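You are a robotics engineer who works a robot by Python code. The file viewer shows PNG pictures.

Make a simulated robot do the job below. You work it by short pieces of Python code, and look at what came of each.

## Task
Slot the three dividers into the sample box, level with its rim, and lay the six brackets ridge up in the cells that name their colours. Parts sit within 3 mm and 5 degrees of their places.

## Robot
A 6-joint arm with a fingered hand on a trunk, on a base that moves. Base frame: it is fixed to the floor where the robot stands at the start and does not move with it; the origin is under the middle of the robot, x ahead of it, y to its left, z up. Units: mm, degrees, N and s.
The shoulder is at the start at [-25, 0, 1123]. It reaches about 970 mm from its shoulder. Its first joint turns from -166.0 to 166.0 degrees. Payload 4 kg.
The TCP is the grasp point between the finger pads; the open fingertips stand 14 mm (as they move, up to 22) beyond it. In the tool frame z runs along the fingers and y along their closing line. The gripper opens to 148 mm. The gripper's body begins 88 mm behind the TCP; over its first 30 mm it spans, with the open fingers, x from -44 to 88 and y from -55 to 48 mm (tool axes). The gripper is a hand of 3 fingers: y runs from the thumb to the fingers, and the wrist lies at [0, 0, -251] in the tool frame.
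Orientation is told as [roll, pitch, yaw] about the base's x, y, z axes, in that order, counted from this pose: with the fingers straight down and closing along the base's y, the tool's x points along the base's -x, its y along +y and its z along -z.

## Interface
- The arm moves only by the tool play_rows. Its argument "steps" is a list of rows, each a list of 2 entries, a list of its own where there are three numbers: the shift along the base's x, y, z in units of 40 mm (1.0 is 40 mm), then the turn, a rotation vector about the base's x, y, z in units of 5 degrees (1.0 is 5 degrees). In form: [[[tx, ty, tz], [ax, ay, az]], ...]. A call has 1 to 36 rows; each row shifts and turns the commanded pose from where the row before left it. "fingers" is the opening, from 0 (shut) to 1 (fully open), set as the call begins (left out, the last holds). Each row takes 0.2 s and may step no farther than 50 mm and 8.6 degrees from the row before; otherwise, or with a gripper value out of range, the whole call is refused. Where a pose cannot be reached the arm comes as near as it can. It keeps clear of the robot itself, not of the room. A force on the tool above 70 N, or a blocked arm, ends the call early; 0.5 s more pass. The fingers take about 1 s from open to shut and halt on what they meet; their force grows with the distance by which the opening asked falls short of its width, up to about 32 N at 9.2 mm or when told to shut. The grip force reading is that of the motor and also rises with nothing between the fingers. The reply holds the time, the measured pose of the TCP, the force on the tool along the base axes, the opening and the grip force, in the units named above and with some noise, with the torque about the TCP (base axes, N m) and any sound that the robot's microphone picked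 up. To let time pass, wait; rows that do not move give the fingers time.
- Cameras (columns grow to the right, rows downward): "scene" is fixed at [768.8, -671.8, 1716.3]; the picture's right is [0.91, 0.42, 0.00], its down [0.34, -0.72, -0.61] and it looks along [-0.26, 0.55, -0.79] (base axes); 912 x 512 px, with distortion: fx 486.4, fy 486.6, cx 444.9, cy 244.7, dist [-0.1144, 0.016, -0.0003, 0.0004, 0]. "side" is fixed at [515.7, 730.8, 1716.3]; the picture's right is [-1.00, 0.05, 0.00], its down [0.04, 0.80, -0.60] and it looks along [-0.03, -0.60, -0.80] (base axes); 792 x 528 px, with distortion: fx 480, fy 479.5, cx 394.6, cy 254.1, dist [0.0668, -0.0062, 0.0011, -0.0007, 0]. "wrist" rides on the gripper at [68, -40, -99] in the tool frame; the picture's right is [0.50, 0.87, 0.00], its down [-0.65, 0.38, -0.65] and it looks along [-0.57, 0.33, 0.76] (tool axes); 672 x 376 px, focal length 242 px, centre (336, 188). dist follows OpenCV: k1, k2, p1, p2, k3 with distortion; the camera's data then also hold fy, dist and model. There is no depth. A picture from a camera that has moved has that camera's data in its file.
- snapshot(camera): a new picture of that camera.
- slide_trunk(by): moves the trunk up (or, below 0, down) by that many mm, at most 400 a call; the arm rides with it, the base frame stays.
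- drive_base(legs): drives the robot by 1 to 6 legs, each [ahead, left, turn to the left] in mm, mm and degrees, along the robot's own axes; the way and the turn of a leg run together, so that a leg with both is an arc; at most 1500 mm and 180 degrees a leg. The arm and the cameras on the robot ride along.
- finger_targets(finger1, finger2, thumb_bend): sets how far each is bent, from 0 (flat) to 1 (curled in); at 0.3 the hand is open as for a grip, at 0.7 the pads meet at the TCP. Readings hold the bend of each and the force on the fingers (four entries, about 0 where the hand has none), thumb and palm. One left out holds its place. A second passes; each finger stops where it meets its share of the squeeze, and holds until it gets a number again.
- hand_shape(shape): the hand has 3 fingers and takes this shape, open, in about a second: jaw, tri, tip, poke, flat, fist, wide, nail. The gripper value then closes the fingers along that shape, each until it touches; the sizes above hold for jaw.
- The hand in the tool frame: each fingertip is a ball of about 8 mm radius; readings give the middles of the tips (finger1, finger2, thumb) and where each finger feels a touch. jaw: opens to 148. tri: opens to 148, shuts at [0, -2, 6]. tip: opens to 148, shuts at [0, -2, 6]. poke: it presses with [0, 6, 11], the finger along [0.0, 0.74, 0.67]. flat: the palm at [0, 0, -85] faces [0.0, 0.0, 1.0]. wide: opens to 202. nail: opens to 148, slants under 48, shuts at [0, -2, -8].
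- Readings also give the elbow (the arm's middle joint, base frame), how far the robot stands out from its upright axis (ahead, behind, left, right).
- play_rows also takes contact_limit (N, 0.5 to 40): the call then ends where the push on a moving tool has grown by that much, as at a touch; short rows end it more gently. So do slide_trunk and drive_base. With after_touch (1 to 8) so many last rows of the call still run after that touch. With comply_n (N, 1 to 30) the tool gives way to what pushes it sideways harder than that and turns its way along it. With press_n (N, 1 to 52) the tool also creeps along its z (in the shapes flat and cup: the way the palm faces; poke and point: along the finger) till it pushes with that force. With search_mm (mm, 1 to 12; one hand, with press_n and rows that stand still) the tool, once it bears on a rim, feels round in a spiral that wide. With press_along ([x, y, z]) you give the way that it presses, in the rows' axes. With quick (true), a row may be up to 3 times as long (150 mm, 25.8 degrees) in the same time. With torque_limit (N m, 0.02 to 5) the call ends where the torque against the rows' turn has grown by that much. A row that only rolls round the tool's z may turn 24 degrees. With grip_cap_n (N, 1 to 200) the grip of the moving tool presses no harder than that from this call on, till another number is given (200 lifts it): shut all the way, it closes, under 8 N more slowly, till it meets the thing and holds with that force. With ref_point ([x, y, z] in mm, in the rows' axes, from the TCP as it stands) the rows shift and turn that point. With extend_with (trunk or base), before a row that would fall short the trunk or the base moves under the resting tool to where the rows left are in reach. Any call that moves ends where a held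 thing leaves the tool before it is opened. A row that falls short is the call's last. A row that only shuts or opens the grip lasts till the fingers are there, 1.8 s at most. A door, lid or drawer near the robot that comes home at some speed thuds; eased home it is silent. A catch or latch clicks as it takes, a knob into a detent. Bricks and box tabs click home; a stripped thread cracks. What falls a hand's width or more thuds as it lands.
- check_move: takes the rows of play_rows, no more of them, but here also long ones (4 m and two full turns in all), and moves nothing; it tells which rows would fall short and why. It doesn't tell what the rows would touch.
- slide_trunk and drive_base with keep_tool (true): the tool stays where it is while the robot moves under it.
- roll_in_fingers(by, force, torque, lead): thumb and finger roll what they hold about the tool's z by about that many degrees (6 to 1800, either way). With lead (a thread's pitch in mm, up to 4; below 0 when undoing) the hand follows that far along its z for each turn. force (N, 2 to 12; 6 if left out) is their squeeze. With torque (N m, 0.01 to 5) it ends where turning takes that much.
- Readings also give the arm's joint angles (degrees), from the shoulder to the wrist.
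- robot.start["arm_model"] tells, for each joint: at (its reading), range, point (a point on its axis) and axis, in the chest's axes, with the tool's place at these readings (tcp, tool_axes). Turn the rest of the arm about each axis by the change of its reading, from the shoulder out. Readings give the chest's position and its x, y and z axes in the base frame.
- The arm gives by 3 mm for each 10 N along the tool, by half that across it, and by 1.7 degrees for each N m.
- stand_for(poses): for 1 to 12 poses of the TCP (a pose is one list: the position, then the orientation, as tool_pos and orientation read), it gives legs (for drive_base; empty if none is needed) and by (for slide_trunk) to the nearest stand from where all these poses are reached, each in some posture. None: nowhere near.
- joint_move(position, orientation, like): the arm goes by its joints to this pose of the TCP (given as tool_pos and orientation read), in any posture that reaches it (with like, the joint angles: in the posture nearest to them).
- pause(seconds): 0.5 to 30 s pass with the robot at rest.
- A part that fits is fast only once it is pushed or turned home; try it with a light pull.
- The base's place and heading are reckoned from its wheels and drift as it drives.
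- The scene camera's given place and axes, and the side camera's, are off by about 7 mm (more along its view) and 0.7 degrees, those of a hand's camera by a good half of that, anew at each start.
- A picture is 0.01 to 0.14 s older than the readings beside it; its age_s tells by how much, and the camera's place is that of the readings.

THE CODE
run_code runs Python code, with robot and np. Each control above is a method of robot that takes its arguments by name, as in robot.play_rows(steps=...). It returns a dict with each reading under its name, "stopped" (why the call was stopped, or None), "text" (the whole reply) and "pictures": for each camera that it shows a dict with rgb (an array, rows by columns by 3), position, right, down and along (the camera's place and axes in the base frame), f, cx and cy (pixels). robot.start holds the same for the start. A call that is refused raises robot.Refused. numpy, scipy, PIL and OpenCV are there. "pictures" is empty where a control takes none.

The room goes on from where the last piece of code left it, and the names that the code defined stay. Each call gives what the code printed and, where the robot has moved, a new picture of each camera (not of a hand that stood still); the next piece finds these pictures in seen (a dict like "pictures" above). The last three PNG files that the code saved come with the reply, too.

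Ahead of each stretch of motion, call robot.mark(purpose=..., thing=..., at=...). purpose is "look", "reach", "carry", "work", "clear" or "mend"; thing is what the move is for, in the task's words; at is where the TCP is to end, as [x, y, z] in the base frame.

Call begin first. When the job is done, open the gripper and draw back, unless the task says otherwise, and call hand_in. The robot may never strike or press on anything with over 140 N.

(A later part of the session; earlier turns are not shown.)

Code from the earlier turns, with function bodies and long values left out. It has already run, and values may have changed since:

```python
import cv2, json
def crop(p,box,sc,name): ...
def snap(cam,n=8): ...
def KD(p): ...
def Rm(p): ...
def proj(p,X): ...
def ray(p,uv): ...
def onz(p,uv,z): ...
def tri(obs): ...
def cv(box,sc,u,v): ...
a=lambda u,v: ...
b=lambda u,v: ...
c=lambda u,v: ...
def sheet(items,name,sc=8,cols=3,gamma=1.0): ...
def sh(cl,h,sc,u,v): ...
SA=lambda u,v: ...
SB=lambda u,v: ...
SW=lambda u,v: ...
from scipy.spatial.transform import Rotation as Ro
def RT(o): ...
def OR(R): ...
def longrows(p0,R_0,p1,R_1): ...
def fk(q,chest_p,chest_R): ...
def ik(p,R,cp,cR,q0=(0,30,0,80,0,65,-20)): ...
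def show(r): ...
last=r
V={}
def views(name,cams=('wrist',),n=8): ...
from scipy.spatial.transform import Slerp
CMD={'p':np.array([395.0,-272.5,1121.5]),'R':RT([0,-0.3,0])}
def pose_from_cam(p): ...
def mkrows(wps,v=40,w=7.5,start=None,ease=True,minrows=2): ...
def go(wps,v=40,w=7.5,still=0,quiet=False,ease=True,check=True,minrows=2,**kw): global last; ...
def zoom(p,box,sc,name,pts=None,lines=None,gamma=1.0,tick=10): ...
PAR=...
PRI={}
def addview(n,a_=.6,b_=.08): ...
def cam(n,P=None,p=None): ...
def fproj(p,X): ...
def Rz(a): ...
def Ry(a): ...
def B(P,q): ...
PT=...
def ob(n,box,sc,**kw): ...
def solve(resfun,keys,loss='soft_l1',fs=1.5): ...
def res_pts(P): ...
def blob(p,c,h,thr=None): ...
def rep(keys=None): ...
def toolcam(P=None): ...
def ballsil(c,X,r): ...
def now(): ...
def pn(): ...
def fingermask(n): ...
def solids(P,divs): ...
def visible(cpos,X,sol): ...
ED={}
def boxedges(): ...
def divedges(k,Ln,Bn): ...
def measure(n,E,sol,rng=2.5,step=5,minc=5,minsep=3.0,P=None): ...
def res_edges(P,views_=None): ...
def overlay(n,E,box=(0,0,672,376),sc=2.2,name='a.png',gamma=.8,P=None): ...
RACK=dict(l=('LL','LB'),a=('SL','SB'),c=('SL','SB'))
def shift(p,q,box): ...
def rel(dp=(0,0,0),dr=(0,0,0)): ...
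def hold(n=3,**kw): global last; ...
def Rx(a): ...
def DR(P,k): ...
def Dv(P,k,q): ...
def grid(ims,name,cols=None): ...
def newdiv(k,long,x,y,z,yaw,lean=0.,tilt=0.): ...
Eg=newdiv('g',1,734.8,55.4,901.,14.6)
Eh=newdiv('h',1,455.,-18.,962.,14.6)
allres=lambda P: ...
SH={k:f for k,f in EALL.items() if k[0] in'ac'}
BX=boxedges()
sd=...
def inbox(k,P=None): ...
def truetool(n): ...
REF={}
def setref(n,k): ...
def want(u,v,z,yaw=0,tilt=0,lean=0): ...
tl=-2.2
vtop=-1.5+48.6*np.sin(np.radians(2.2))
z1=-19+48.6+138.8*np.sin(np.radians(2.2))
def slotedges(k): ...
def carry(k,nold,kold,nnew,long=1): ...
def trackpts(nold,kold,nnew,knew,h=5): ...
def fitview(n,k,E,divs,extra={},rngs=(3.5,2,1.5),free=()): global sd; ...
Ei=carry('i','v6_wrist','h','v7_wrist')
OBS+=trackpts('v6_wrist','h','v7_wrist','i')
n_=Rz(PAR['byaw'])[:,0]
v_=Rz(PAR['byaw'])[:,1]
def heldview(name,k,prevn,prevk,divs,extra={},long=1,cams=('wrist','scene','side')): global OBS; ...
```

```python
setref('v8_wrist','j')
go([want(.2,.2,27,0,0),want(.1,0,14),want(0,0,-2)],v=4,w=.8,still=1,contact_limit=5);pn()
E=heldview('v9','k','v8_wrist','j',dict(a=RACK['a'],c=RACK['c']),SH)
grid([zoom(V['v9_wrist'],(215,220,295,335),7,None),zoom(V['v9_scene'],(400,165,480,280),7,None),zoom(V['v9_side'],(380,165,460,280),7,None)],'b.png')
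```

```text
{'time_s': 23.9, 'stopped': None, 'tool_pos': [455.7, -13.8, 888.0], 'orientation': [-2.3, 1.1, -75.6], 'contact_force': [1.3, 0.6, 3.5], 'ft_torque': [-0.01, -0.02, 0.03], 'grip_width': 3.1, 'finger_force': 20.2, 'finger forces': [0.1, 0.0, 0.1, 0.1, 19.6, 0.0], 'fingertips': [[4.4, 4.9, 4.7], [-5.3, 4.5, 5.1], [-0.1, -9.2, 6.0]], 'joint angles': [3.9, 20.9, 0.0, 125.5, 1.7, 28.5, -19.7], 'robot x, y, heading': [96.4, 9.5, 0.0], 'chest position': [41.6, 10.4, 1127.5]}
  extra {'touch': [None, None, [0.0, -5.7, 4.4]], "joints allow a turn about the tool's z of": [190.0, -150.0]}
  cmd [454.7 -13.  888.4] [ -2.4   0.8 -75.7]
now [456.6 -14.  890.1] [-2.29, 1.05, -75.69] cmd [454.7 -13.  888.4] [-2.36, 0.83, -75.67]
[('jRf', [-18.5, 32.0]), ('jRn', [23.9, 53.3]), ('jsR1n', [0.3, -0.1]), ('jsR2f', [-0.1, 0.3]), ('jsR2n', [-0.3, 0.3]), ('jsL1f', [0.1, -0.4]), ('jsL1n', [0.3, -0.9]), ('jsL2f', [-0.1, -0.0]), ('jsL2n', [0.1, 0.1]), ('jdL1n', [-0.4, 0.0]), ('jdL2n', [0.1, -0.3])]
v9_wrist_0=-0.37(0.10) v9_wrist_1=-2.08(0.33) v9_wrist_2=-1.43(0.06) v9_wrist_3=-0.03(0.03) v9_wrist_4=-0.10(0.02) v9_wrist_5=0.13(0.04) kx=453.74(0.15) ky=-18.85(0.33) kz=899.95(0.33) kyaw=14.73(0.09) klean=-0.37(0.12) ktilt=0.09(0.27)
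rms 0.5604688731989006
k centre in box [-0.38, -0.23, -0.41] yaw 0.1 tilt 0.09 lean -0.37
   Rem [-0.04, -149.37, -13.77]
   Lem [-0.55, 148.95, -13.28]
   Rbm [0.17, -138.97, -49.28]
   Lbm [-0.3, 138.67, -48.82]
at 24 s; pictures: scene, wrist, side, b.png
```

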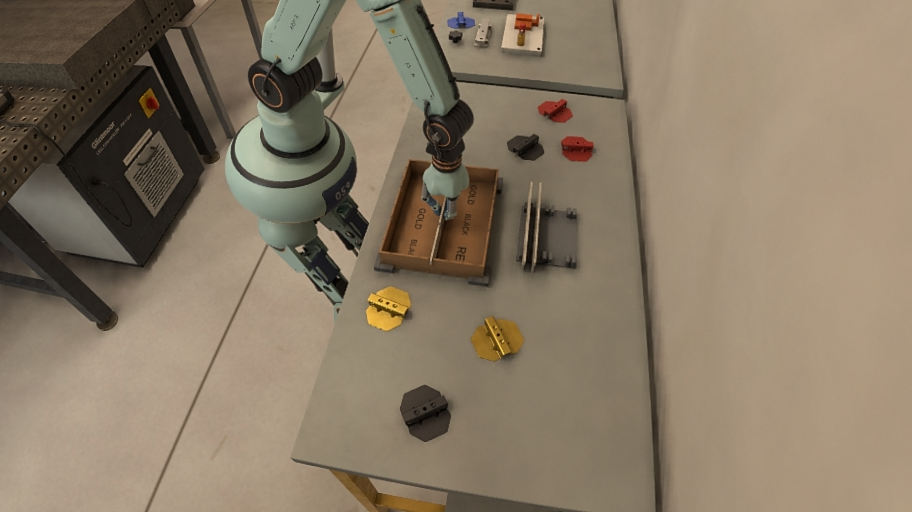

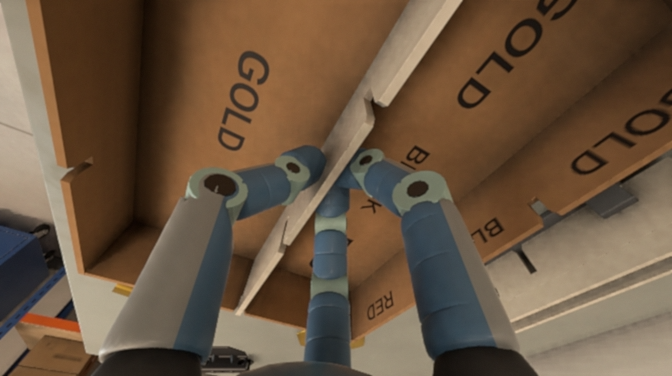

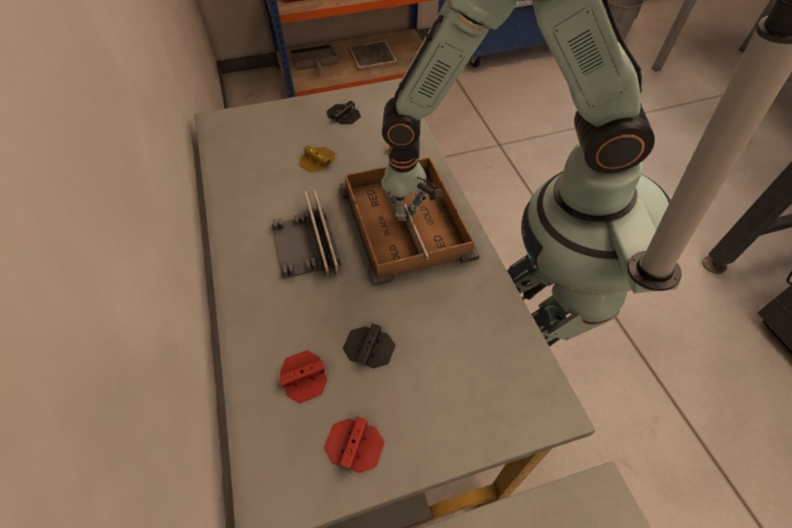

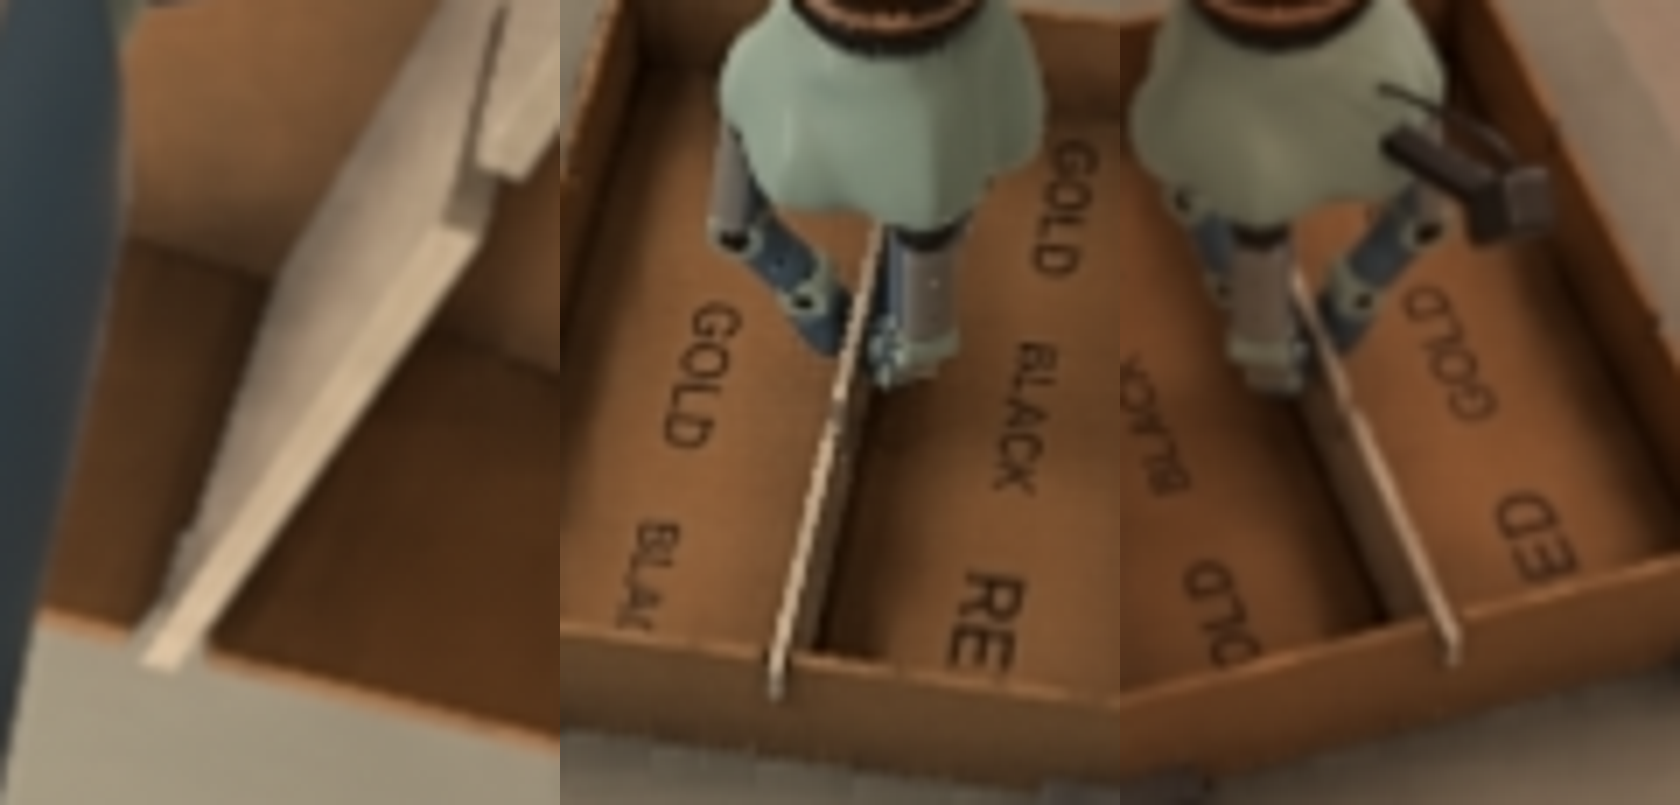

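```python
grid([zoom(V['v9_scene'],(505,175,590,285),9,None,gamma=.55),zoom(V['v9_side'],(265,183,350,293),9,None,gamma=.55)],'a.png')
grid([zoom(V['v4_wrist'],(90,0,240,170),5,None,gamma=.55),zoom(V['v6_wrist'],(470,100,672,280),4.7,None,gamma=.6)],'b.png')
tc=toolcam();tips=np.array(last['fingertips'])
zoom(V['v9_wrist'],(170,120,470,330),5,'c.png',lines=[ballsil(tc,t,r) for t in tips for r in(5,8)],gamma=.7)
```

```text
at 24 s; pictures: a.png, b.png, c.png
```

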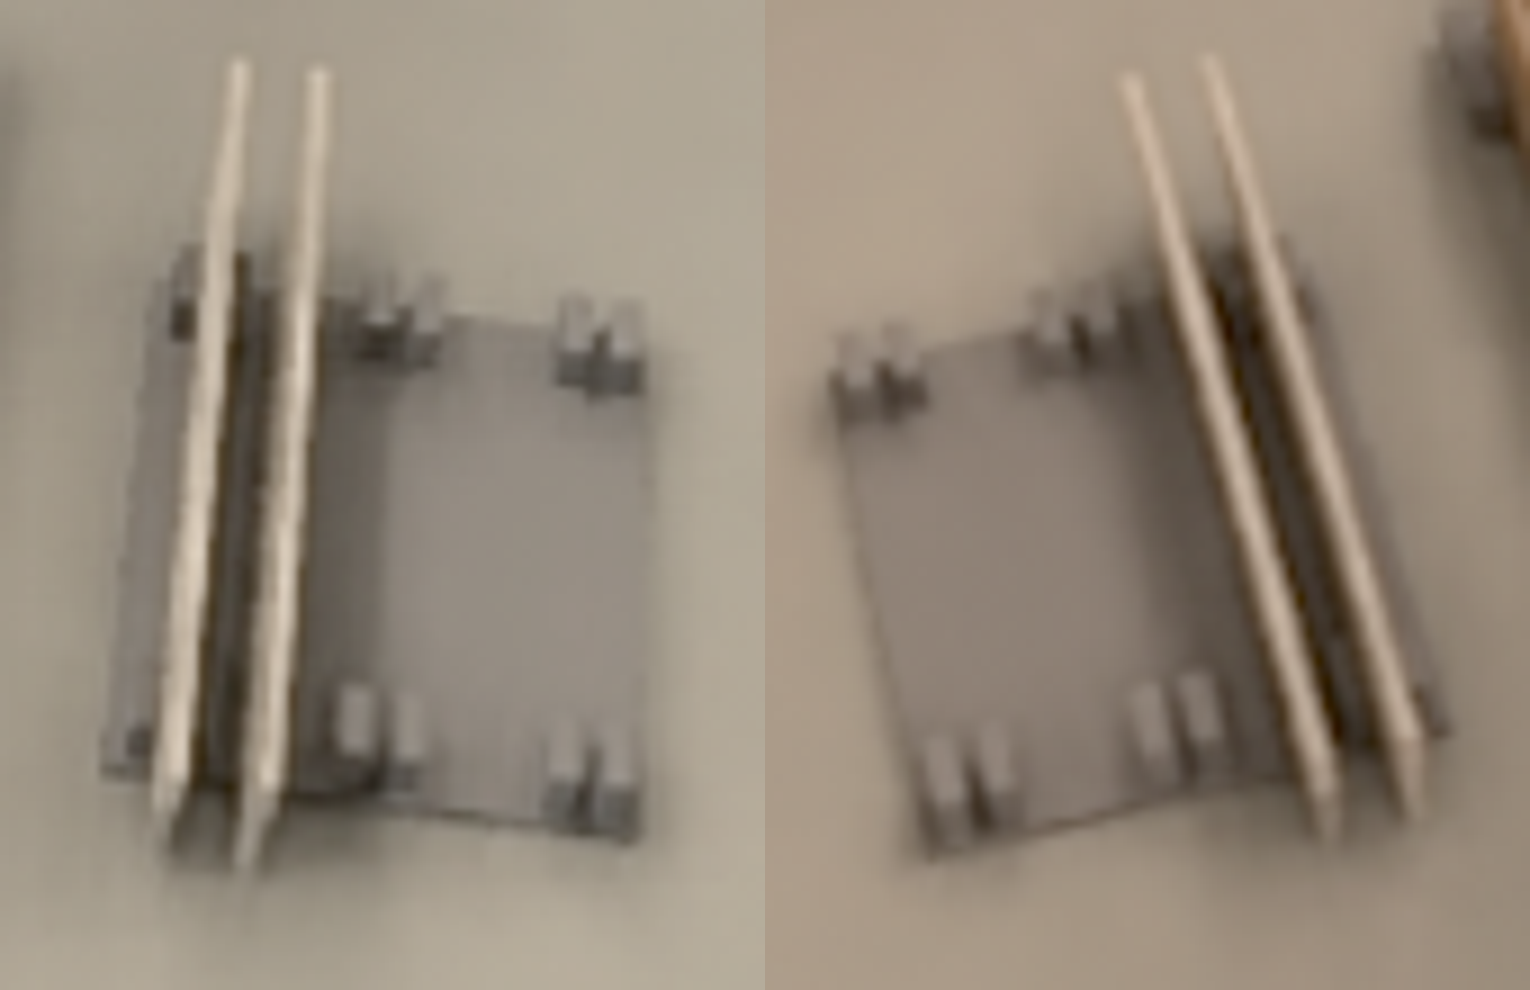

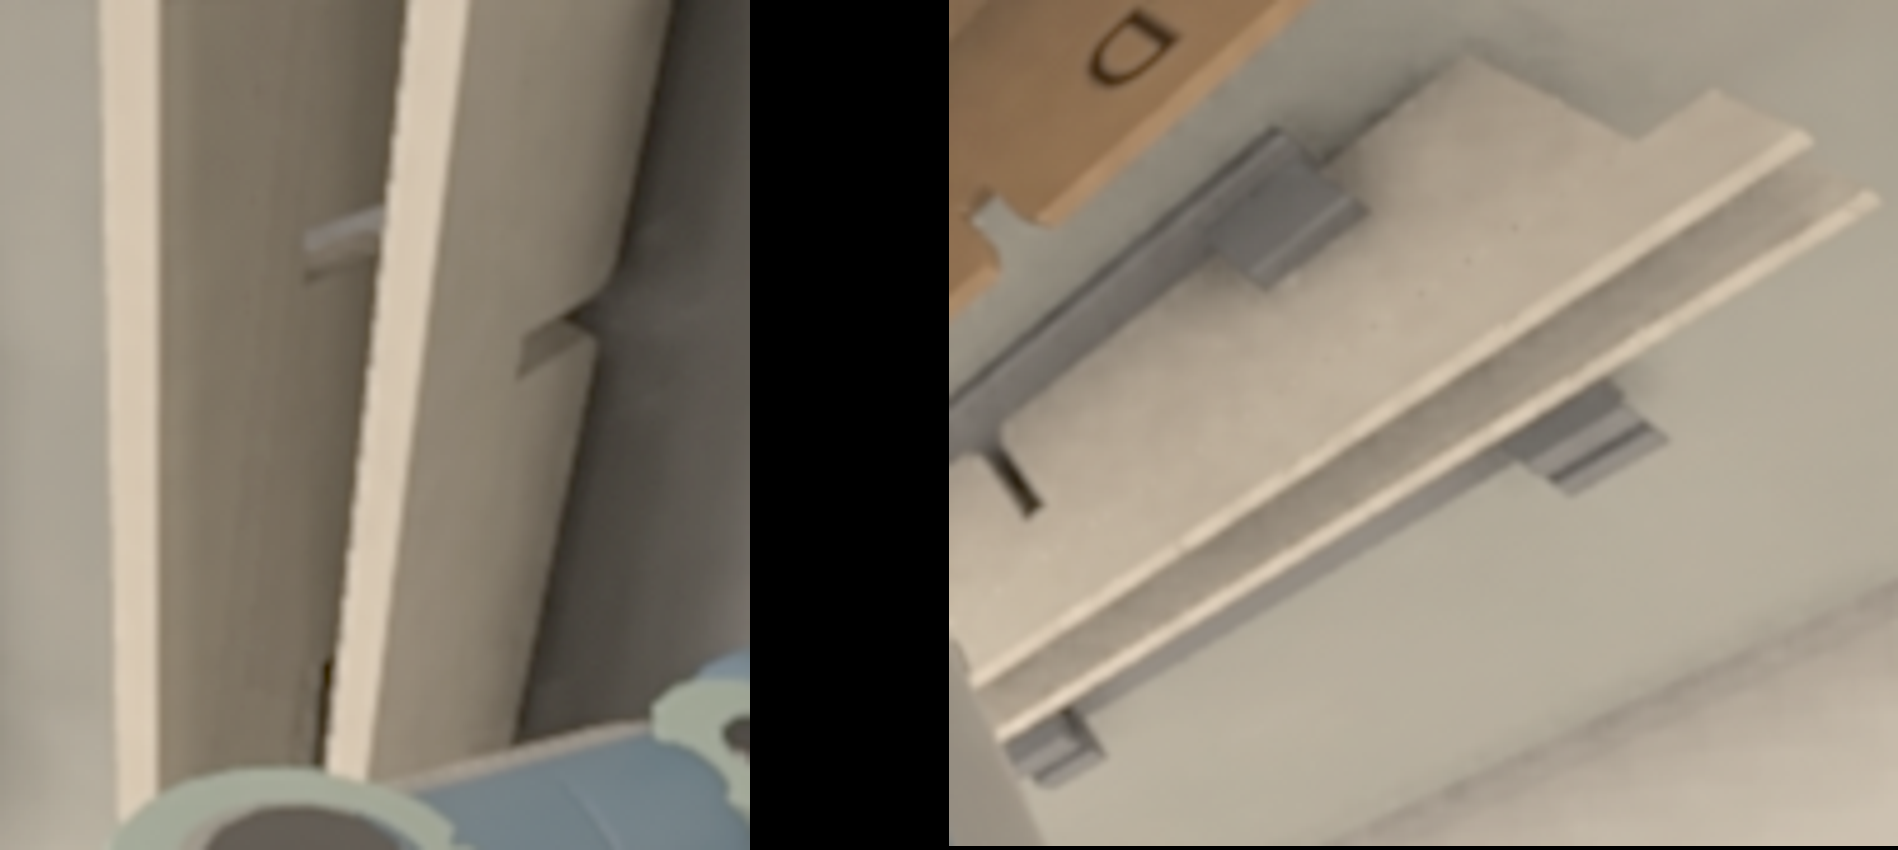

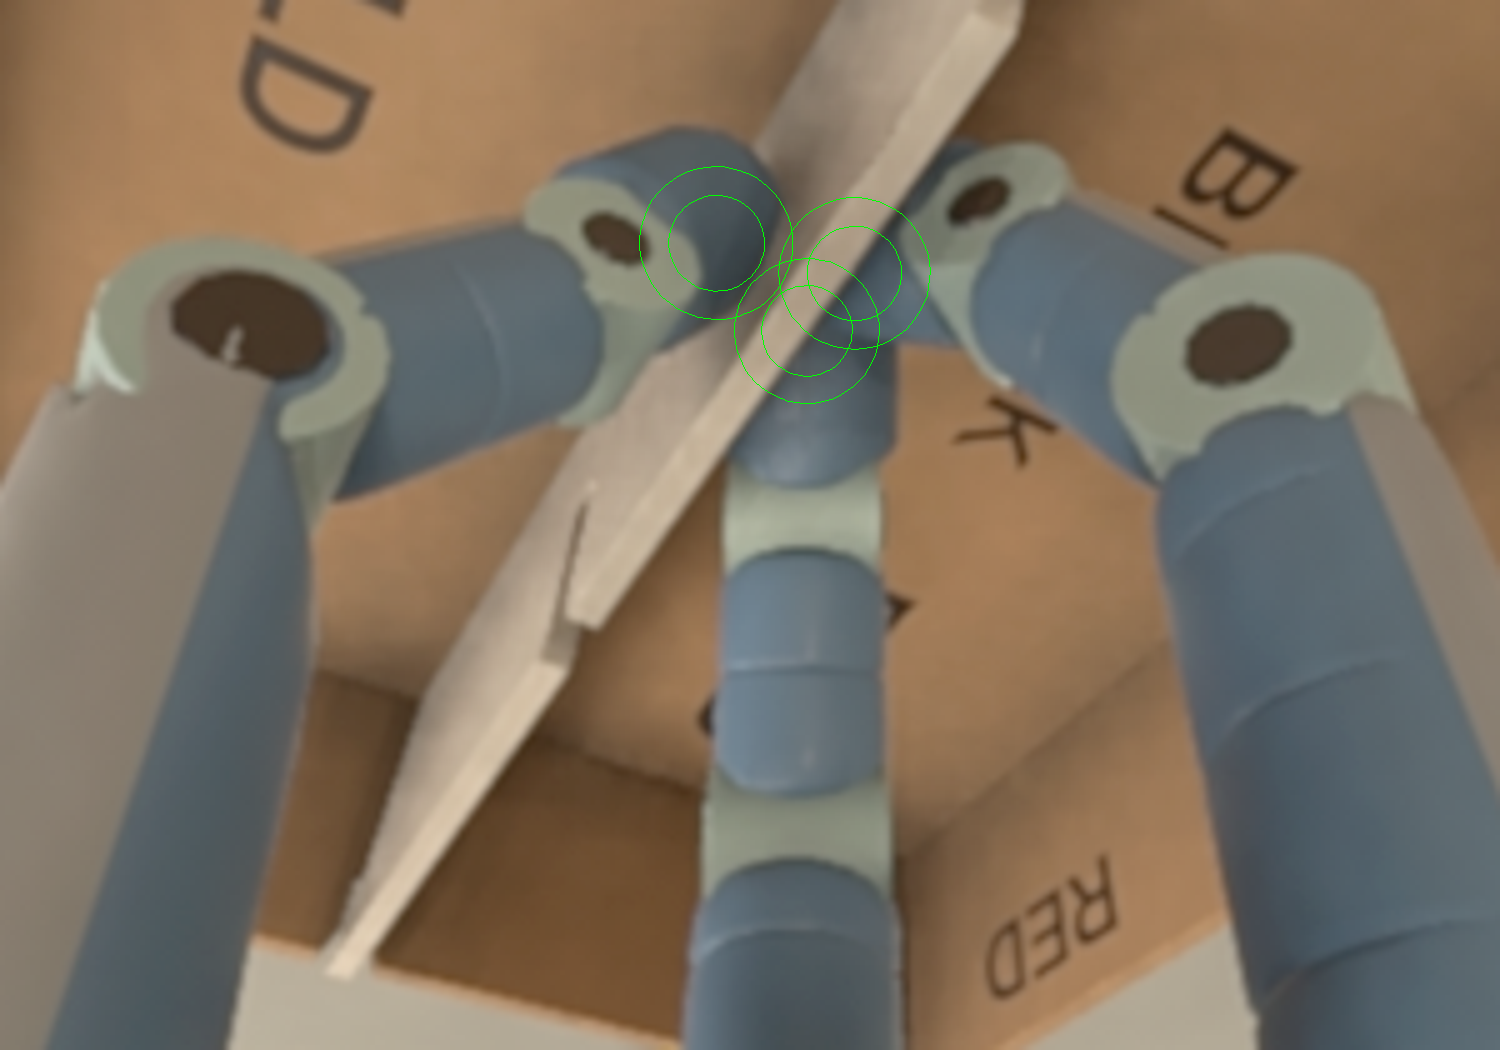

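```python
def onplane(c,uv,p0,nrm):
    d=ray(c,uv);t=((np.array(p0)-c['position'])@nrm)/(d@nrm);return c['position']+d*t[:,None]
ex=np.array([1.,0,0])
for nm,uv,x in(('closed distal',cv((170,120),5,615,238),9.3),('closed mid',cv((170,120),5,250,322),12),('open distal',(138.7,105.1),9.3),('open mid',(118,172),12),('46 distal',(247.5,149.5),9.3),('46 mid',(160,173),12)):
    print(nm,[onplane(tc,[uv],[xx,0,0],ex)[0] for xx in(x-1,x,x+1)])
a30=np.radians(30);e1=np.array([np.sin(a30),-np.cos(a30),0]);er=np.array([np.cos(a30),np.sin(a30),0])
for nm,uv,x in(('f1 closed distal',cv((170,120),5,977,200),9.3),('f1 closed mid',cv((170,120),5,1240,345),10.5),('f1 open distal',(505.1,104),9.3)):
    q=onplane(tc,[uv],e1*x,e1)[0];print(nm,q@er,q[2])
tp,tR=truetool('v9_wrist');print('plate in tool',[(Dv(PAR,'k',q)-tp)@tR for q in([-2.05,0,0],[2.05,0,0],[-2.05,0,-16],[2.05,0,-16])])
# short dividers: bottom edges too
PAR.update(cz=PAR['lz'],ctilt=0.,az=PAR['lz'],atilt=0.);PRI['ctilt']=(0,.05);PRI['atilt']=(0,.05);PRI['clean']=(0,5)
for k in'ac':
    for s in(-1,1):
        for j,(a_,b_) in enumerate(((-.4,-.08),(.08,.4))):
            SH[f'{k}b{s}{j}']=lambda P,k=k,s=s,a_=a_,b_=b_:Dv(P,k,[[s*P['dt']/2,x*(P['SB']/2),-P['dH']] for x in(a_,b_)])
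OBS[:]=[o for o in OBS if o[1] not in('cRe','cLe')]
PAR['clean']=0.
for rg in(3,1.5):
    ED['v4_wrist']=measure('v4_wrist',{**SH,**divedges('l','LL','LB')},solids(PAR,RACK),rng=rg)
    ED['v5_wrist']=measure('v5_wrist',{**SH,**Eg},solids(PAR,dict(a=RACK['a'],c=RACK['c'],g=RACK['l'])),rng=rg)
    ED['v6_wrist']=measure('v6_wrist',{**SH,**Eh,**BX},solids(PAR,dict(a=RACK['a'],c=RACK['c'],h=RACK['l'])),rng=rg)
    ks=[k for k in PAR if k[0] in'ac' and '_' not in k] if rg==3 else list(PAR)
    sd=solve(allres,ks)
rep();print({k:round(float(PAR[k]),2) for k in PAR if '_' in k and k[-1] in'012'})
overlay('v5_wrist',SH,box=(0,0,260,290),sc=4)
```

```text
closed distal [array([  8.3, -21.8, -11.9]), array([  9.3, -22. , -13.2]), array([ 10.3, -22.3, -14.6])]
closed mid [array([ 11. , -43.7, -39.1]), array([ 12. , -43.5, -40.1]), array([ 13. , -43.4, -41.1])]
open distal [array([  8.3, -79.3, -14.3]), array([  9.3, -78.6, -15.6]), array([ 10.3, -77.9, -17. ])]
open mid [array([ 11. , -66. , -47.6]), array([ 12. , -65.5, -48.4]), array([ 13. , -65. , -49.3])]
46 distal [array([  8.3, -41.3, -13. ]), array([  9.3, -41.2, -14.4]), array([ 10.3, -41.1, -15.7])]
46 mid [array([ 11. , -58.5, -43.1]), array([ 12. , -58.2, -44. ]), array([ 13. , -57.8, -44.9])]
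f1 closed distal 24.610831506807664 -9.830351877283775
f1 closed mid 40.42701644383116 -39.69008173033657
f1 open distal 77.44042313563664 -15.740778387868886
plate in tool [array([ -1.9,  -5.9, -11. ]), array([ -1.8,  -1.8, -11.2]), array([-2.1, -5.2,  5. ]), array([-2.1, -1.1,  4.8])]
bx=454.54(0.63) by=-18.28(0.51) byaw=14.54(0.11) bz=900.51(1.13) L=286.12(0.54) W=219.83(0.40) t=3.86(0.03) H=47.51(1.07) pitch=94.55(0.29) mouth=9.36(0.28) lx=735.94(0.61) ly=55.54(0.75) lyaw=14.59(0.12) lz=901.27(1.17) llean=-0.70(0.54) LL=298.40(0.71) LB=277.59(0.74) dH=48.47(0.33) dt=4.12(0.02) eH=13.19(0.26) ax=638.57(0.57) ay=30.03(0.61) ayaw=14.61(0.12) alean=-1.37(0.38) cx=658.92(0.57) cy=36.09(0.64) cyaw=14.61(0.12) clean=0.02(0.15) SL=231.65(0.52) SB=211.19(0.56) scene0=-4.77(3.60) scene1=-1.24(3.45) scene2=2.62(2.59) scene3=0.17(0.18) scene4=-0.06(0.19) scene5=-0.83(0.14) side0=-0.87(3.95) side1=-4.03(4.29) side2=-6.98(2.95) side3=0.07(0.23) side4=-0.01(0.21) side5=0.14(0.16) wrist0=4.17(0.37) wrist1=-0.92(0.85) wrist2=1.09(0.90) wrist3=-0.22(0.05) wrist4=-0.01(0.08) wrist5=-0.53(0.09) lmouth=9.60(0.08) sw=5.35(0.12) sdp=23.58(0.27) gx=735.02(0.63) gy=56.02(0.72) gz=903.20(1.20) gyaw=14.62(0.13) glean=-2.01(0.17) gtilt=0.01(0.09) hx=454.93(0.64) hy=-16.36(0.54) hz=961.91(1.17) hyaw=14.69(0.12) hlean=-2.32(0.14) htilt=-0.63(0.15) ix=453.12(0.65) iy=-19.91(0.61) iz=935.12(1.19) iyaw=14.86(0.13) ilean=-0.06(0.15) itilt=-2.56(0.17) jx=454.61(0.65) jy=-16.39(0.62) jz=935.16(1.19) jyaw=14.47(0.13) jlean=-0.06(0.15) jtilt=-2.52(0.16) kx=454.29(0.65) ky=-18.70(0.62) kz=899.91(1.21) kyaw=14.62(0.14) klean=-0.32(0.15) ktilt=0.02(0.27) cz=901.46(1.14) ctilt=0.02(0.03) az=901.42(1.14) atilt=0.01(0.03)
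{'s0_wrist_0': -8.21, 's0_wrist_1': 0.58, 's0_wrist_2': 3.99, 'v1_wrist_0': 0.66, 'v1_wrist_1': 0.85, 'v1_wrist_2': -0.22, 'v2_wrist_0': -0.67, 'v2_wrist_1': -0.42, 'v2_wrist_2': -0.58, 'v3_wrist_0': -0.35, 'v3_wrist_1': -0.3, 'v3_wrist_2': 0.31, 'v4_wrist_0': 0.23, 'v4_wrist_1': 2.02, 'v4_wrist_2': 0.55, 'v5_wrist_0': 0.69, 'v5_wrist_1': -0.07, 'v5_wrist_2': 1.53, 'v6_wrist_0': 0.03, 'v6_wrist_1': 0.07, 'v6_wrist_2': -1.17, 'v7_wrist_0': -0.47, 'v7_wrist_1': -0.17, 'v7_wrist_2': 0.23, 'v8_wrist_0': -0.03, 'v8_wrist_1': -0.73, 'v8_wrist_2': 0.01, 'v9_wrist_0': -0.16, 'v9_wrist_1': -1.47, 'v9_wrist_2': -1.18}
at 24 s; pictures: a.png
```

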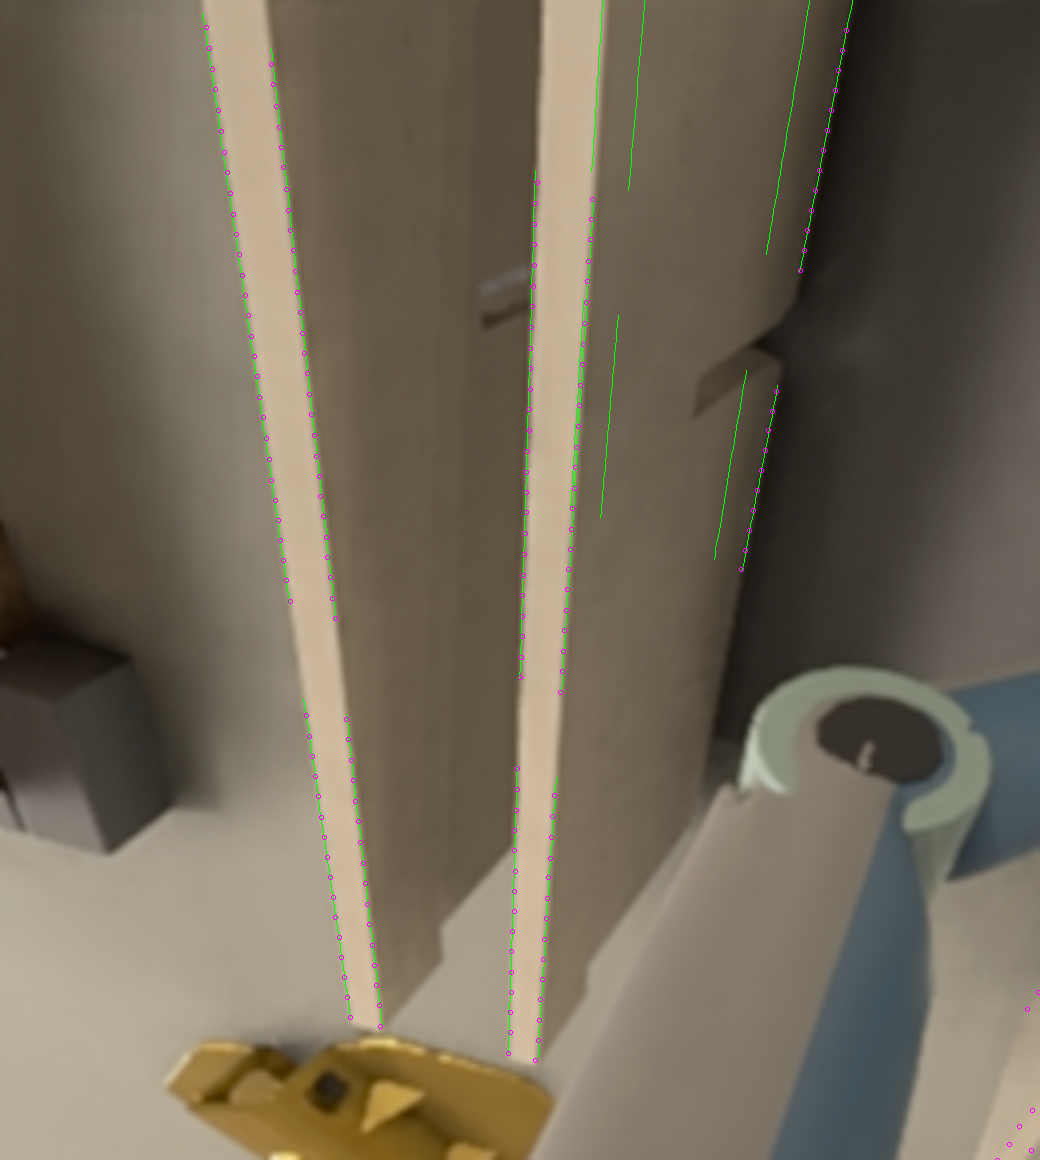

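```python
n_=Rz(PAR['byaw'])[:,0];v_=Rz(PAR['byaw'])[:,1];z_=np.array([0,0,1.])
Rg=Rz(PAR['cyaw'])@Ry(13)@RT([0,0,-90]);print(OR(Rg))
def cgrip(s,th=(0,-18.5,5.7)):
    e=Dv(PAR,'a',[PAR['dt']/2,35,0]);al=np.radians(18)
    T=e+n_*10.3+(n_*np.tan(al)-z_)*s    # thumb middle, s mm under the top edges
    return T-Rg@np.array(th)
print(cgrip(-22),cgrip(7.5))
robot.mark(purpose='clear',thing='long divider',at=[457,-13,925])
hold(3,fingers=.2)
go([rel(n_*2+z_*10),rel(n_*2+z_*32)],v=12,ease=False,quiet=True);print(last['contact_force'],last['fingertips'])
OFF=np.array([1.8,-.8,-.5])
robot.mark(purpose='reach',thing='short divider',at=cgrip(7.5).round().tolist())
h=cgrip(-22)-OFF
go([(CMD['p']+(h-CMD['p'])*.2+z_*24,Slerp([0,1],Ro.from_matrix([CMD['R'],Rg]))(.2).as_matrix()),(cgrip(-48)-OFF-n_*18,Rg),(h,Rg)],v=30,still=3,fingers=.15);pn()
views('v10',('wrist','scene','side'))
zoom(V['v10_wrist'],(0,0,672,376),2.2,'a.png')
```

```text
[-13.    0.  -75.4]
[653.5  70.1 924.9] [662.7  72.5 895.4]
{'time_s': 25.5, 'stopped': None, 'tool_pos': [455.8, -14.1, 888.6], 'orientation': [-2.4, 1.2, -75.5], 'contact_force': [0.0, 0.2, 0.1], 'ft_torque': [-0.04, 0.0, 0.02], 'grip_width': 30.1, 'finger_force': 0.2, 'finger forces': [0.0, 0.0, 0.1, 0.0, 0.0, 0.1], 'fingertips': [[19.9, 10.3, 5.7], [-19.9, 10.5, 5.9], [-0.5, -23.1, 5.6]], 'joint angles': [3.9, 21.0, 0.0, 125.5, 1.7, 28.4, -19.7], 'robot x, y, heading': [96.4, 9.5, 0.0], 'chest position': [41.7, 10.3, 1127.4]}
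  extra {'mean force': [0.42, 0.26, 1.17], "joints allow a turn about the tool's z of": [190.0, -150.0]}
[-0.3, -0.2, 0.5] [[19.9, 10.3, 5.7], [-19.9, 10.5, 5.9], [-0.5, -23.1, 5.6]]
{'time_s': 29.2, 'stopped': None, 'tool_pos': [654.5, 69.9, 923.6], 'orientation': [-13.1, 0.3, -75.4], 'contact_force': [-0.1, -1.1, 1.2], 'ft_torque': [0.0, -0.02, -0.02], 'grip_width': 21.9, 'finger_force': 0.0, 'finger forces': [0.0, 0.0, 0.0, 0.0, 0.0, 0.0], 'fingertips': [[16.0, 9.2, 6.0], [-16.3, 9.6, 5.7], [0.5, -19.8, 5.6]], 'joint angles': [-6.6, 46.7, 0.0, 65.9, -2.4, 72.7, -7.0], 'robot x, y, heading': [96.4, 9.5, 0.0], 'chest position': [41.7, 10.3, 1127.4]}
  extra {'mean force': [0.03, 0.07, -0.1], "joints allow a turn about the tool's z of": [180.0, -160.0]}
  cmd [651.7  70.9 925.4] [-13.    0.  -75.4]
now [654.7  71.4 924.3] [-13.07, 0.35, -75.37] cmd [651.7  70.9 925.4] [-13.0, 0.0, -75.39]
at 29 s; pictures: scene, wrist, side, a.png
```

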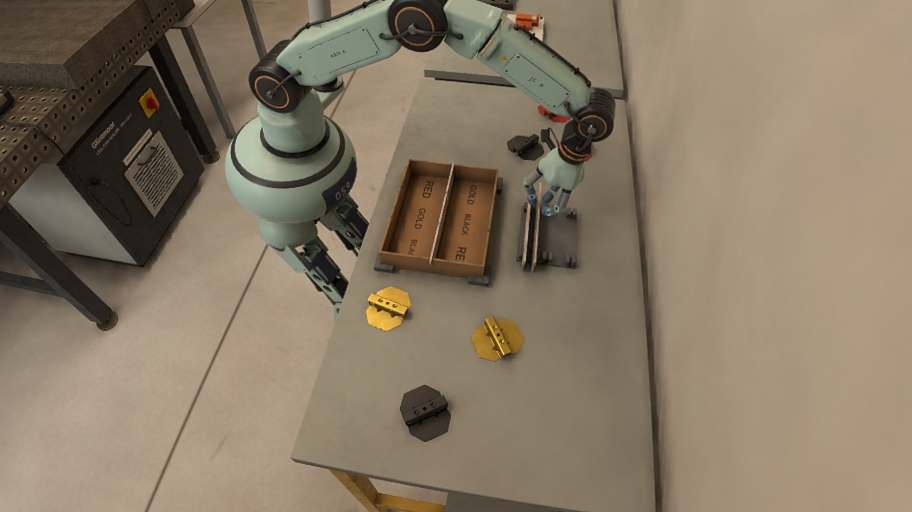

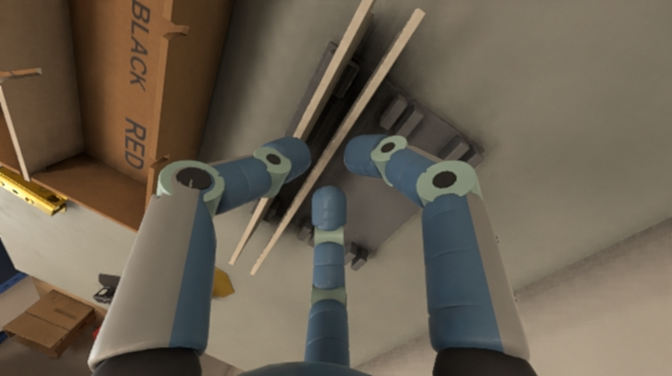

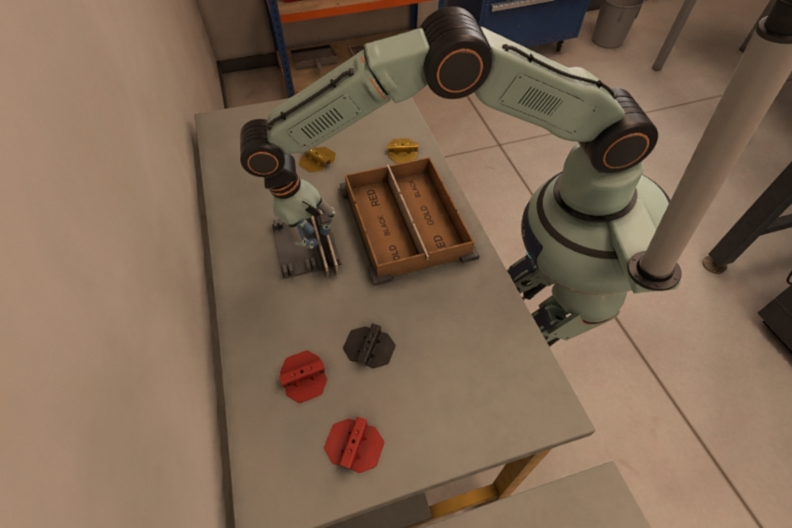

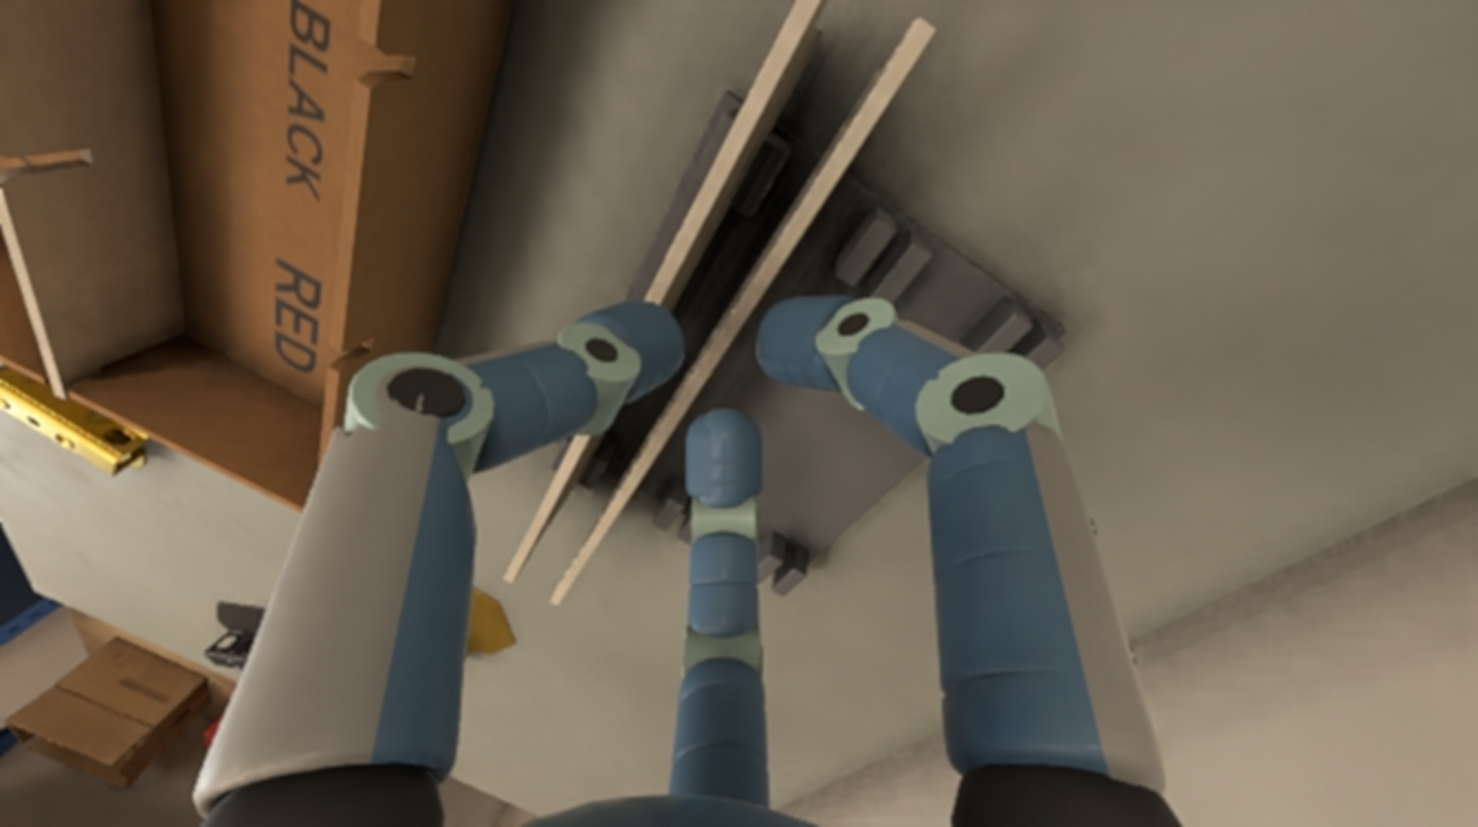

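```python
V['v10_wrist']['mask']=[[(85,376),(155,175),(220,175),(212,376)],[(425,376),(412,180),(480,175),(535,376)]]
addview('v10_wrist',.9,.1)
ob('v10_wrist',(0,0),2.2,cLn=(916,16),cLf=(937,29),cRn=(549,600),cRf=(560,606),aRn=(502,579),aRf=(514,585))
fitview('v10_wrist',None,SH,dict(a=RACK['a'],c=RACK['c'],k=RACK['l']))
tp,tR=truetool('v10_wrist');tips=np.array(last['fingertips'])@tR.T+tp
e=Dv(PAR,'a',[PAR['dt']/2,35,0]);print((tips-e)@np.array([n_,v_,z_]).T, tp, cgrip(-22,last['fingertips'][2]))
overlay('v10_wrist',{**SH,**BX})
```

```text
v10_wrist_0=0.93(0.15) v10_wrist_1=1.02(0.16) v10_wrist_2=0.73(0.15) v10_wrist_3=-0.15(0.04) v10_wrist_4=-0.06(0.06) v10_wrist_5=0.11(0.02)
rms 0.650429671343161
[[ 32.9  17.6  15.9]
 [ 33.5 -14.7  16. ]
 [  4.8   1.9  22.8]] [655.9  72.2 925.2] [654.8  69.9 924.5]
at 29 s; pictures: a.png
```

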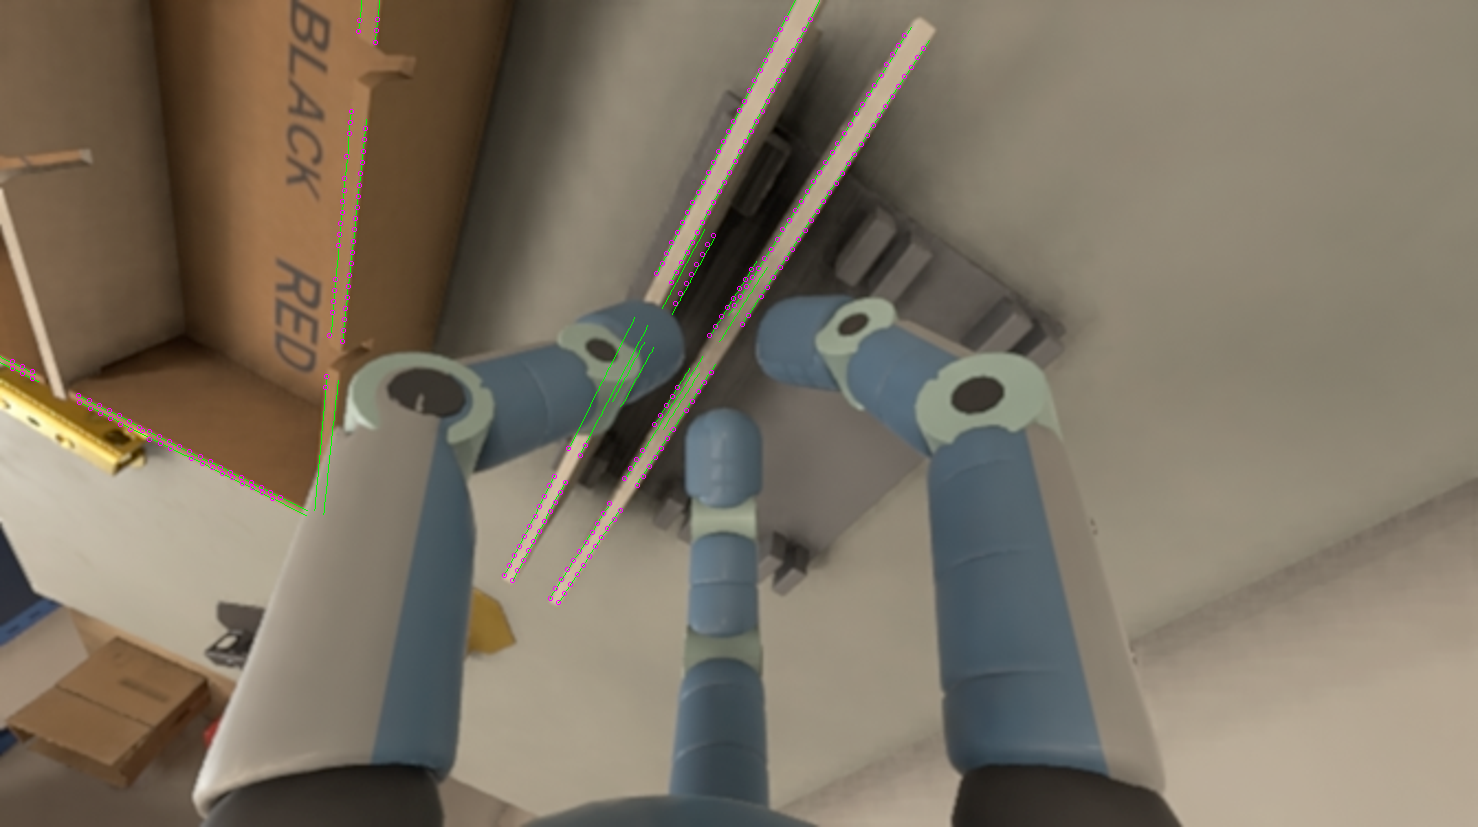

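```python
go([rel(n_*8.7-z_*30.3)],v=4,still=1,contact_limit=4);pn()
views('v11',('wrist',),4)
if not last['stopped']:
    hold(3,fingers=0,grip_cap_n=20);pn()
    views('v12',('wrist','scene','side'))
grid([zoom(V[n],(180,0,520,320),2.6,None,gamma=.8) for n in('v11_wrist','v12_wrist') if n in V],'a.png')
```

```text
{'time_s': 31.6, 'stopped': None, 'tool_pos': [661.4, 72.2, 896.0], 'orientation': [-13.0, 0.3, -75.4], 'contact_force': [-0.4, -0.3, 0.6], 'ft_torque': [0.06, 0.02, 0.05], 'grip_width': 21.9, 'finger_force': 0.0, 'finger forces': [0.1, 0.0, 0.1, 0.0, 0.0, 0.0], 'fingertips': [[16.0, 9.2, 6.0], [-16.3, 9.6, 5.7], [0.5, -19.8, 5.6]], 'joint angles': [-6.7, 50.2, 0.0, 64.1, -2.4, 71.1, -6.9], 'robot x, y, heading': [96.4, 9.5, 0.0], 'chest position': [41.7, 10.3, 1127.4]}
  extra {"joints allow a turn about the tool's z of": [180.0, -160.0]}
  cmd [660.1  73.1 895.1] [-13.    0.  -75.4]
now [661.4  72.2 894.7] [-13.07, 0.34, -75.4] cmd [660.1  73.1 895.1] [-13.0, 0.0, -75.39]
{'time_s': 33.3, 'stopped': None, 'tool_pos': [661.5, 72.1, 896.2], 'orientation': [-12.9, 0.4, -75.3], 'contact_force': [0.1, -0.6, -0.8], 'ft_torque': [-0.04, -0.01, 0.0], 'grip_width': 5.0, 'finger_force': 20.0, 'finger forces': [0.1, 0.1, 0.0, 0.0, 18.3, 0.0], 'fingertips': [[6.3, 4.2, 4.0], [-5.3, 4.2, 5.4], [0.1, -9.4, 4.6]], 'joint angles': [-6.7, 50.2, 0.0, 64.1, -2.4, 71.0, -6.9], 'robot x, y, heading': [96.4, 9.5, 0.0], 'chest position': [41.7, 10.3, 1127.4]}
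  extra {'mean force': [0.06, 0.3, 0.06], 'touch': [None, None, [0.3, -5.6, 5.6]], "joints allow a turn about the tool's z of": [180.0, -160.0]}
now [661.5  72.1 894.9] [-13.05, 0.35, -75.39] cmd [660.1  73.1 895.1] [-13.0, 0.0, -75.39]
at 33 s; pictures: scene, wrist, side, a.png
```

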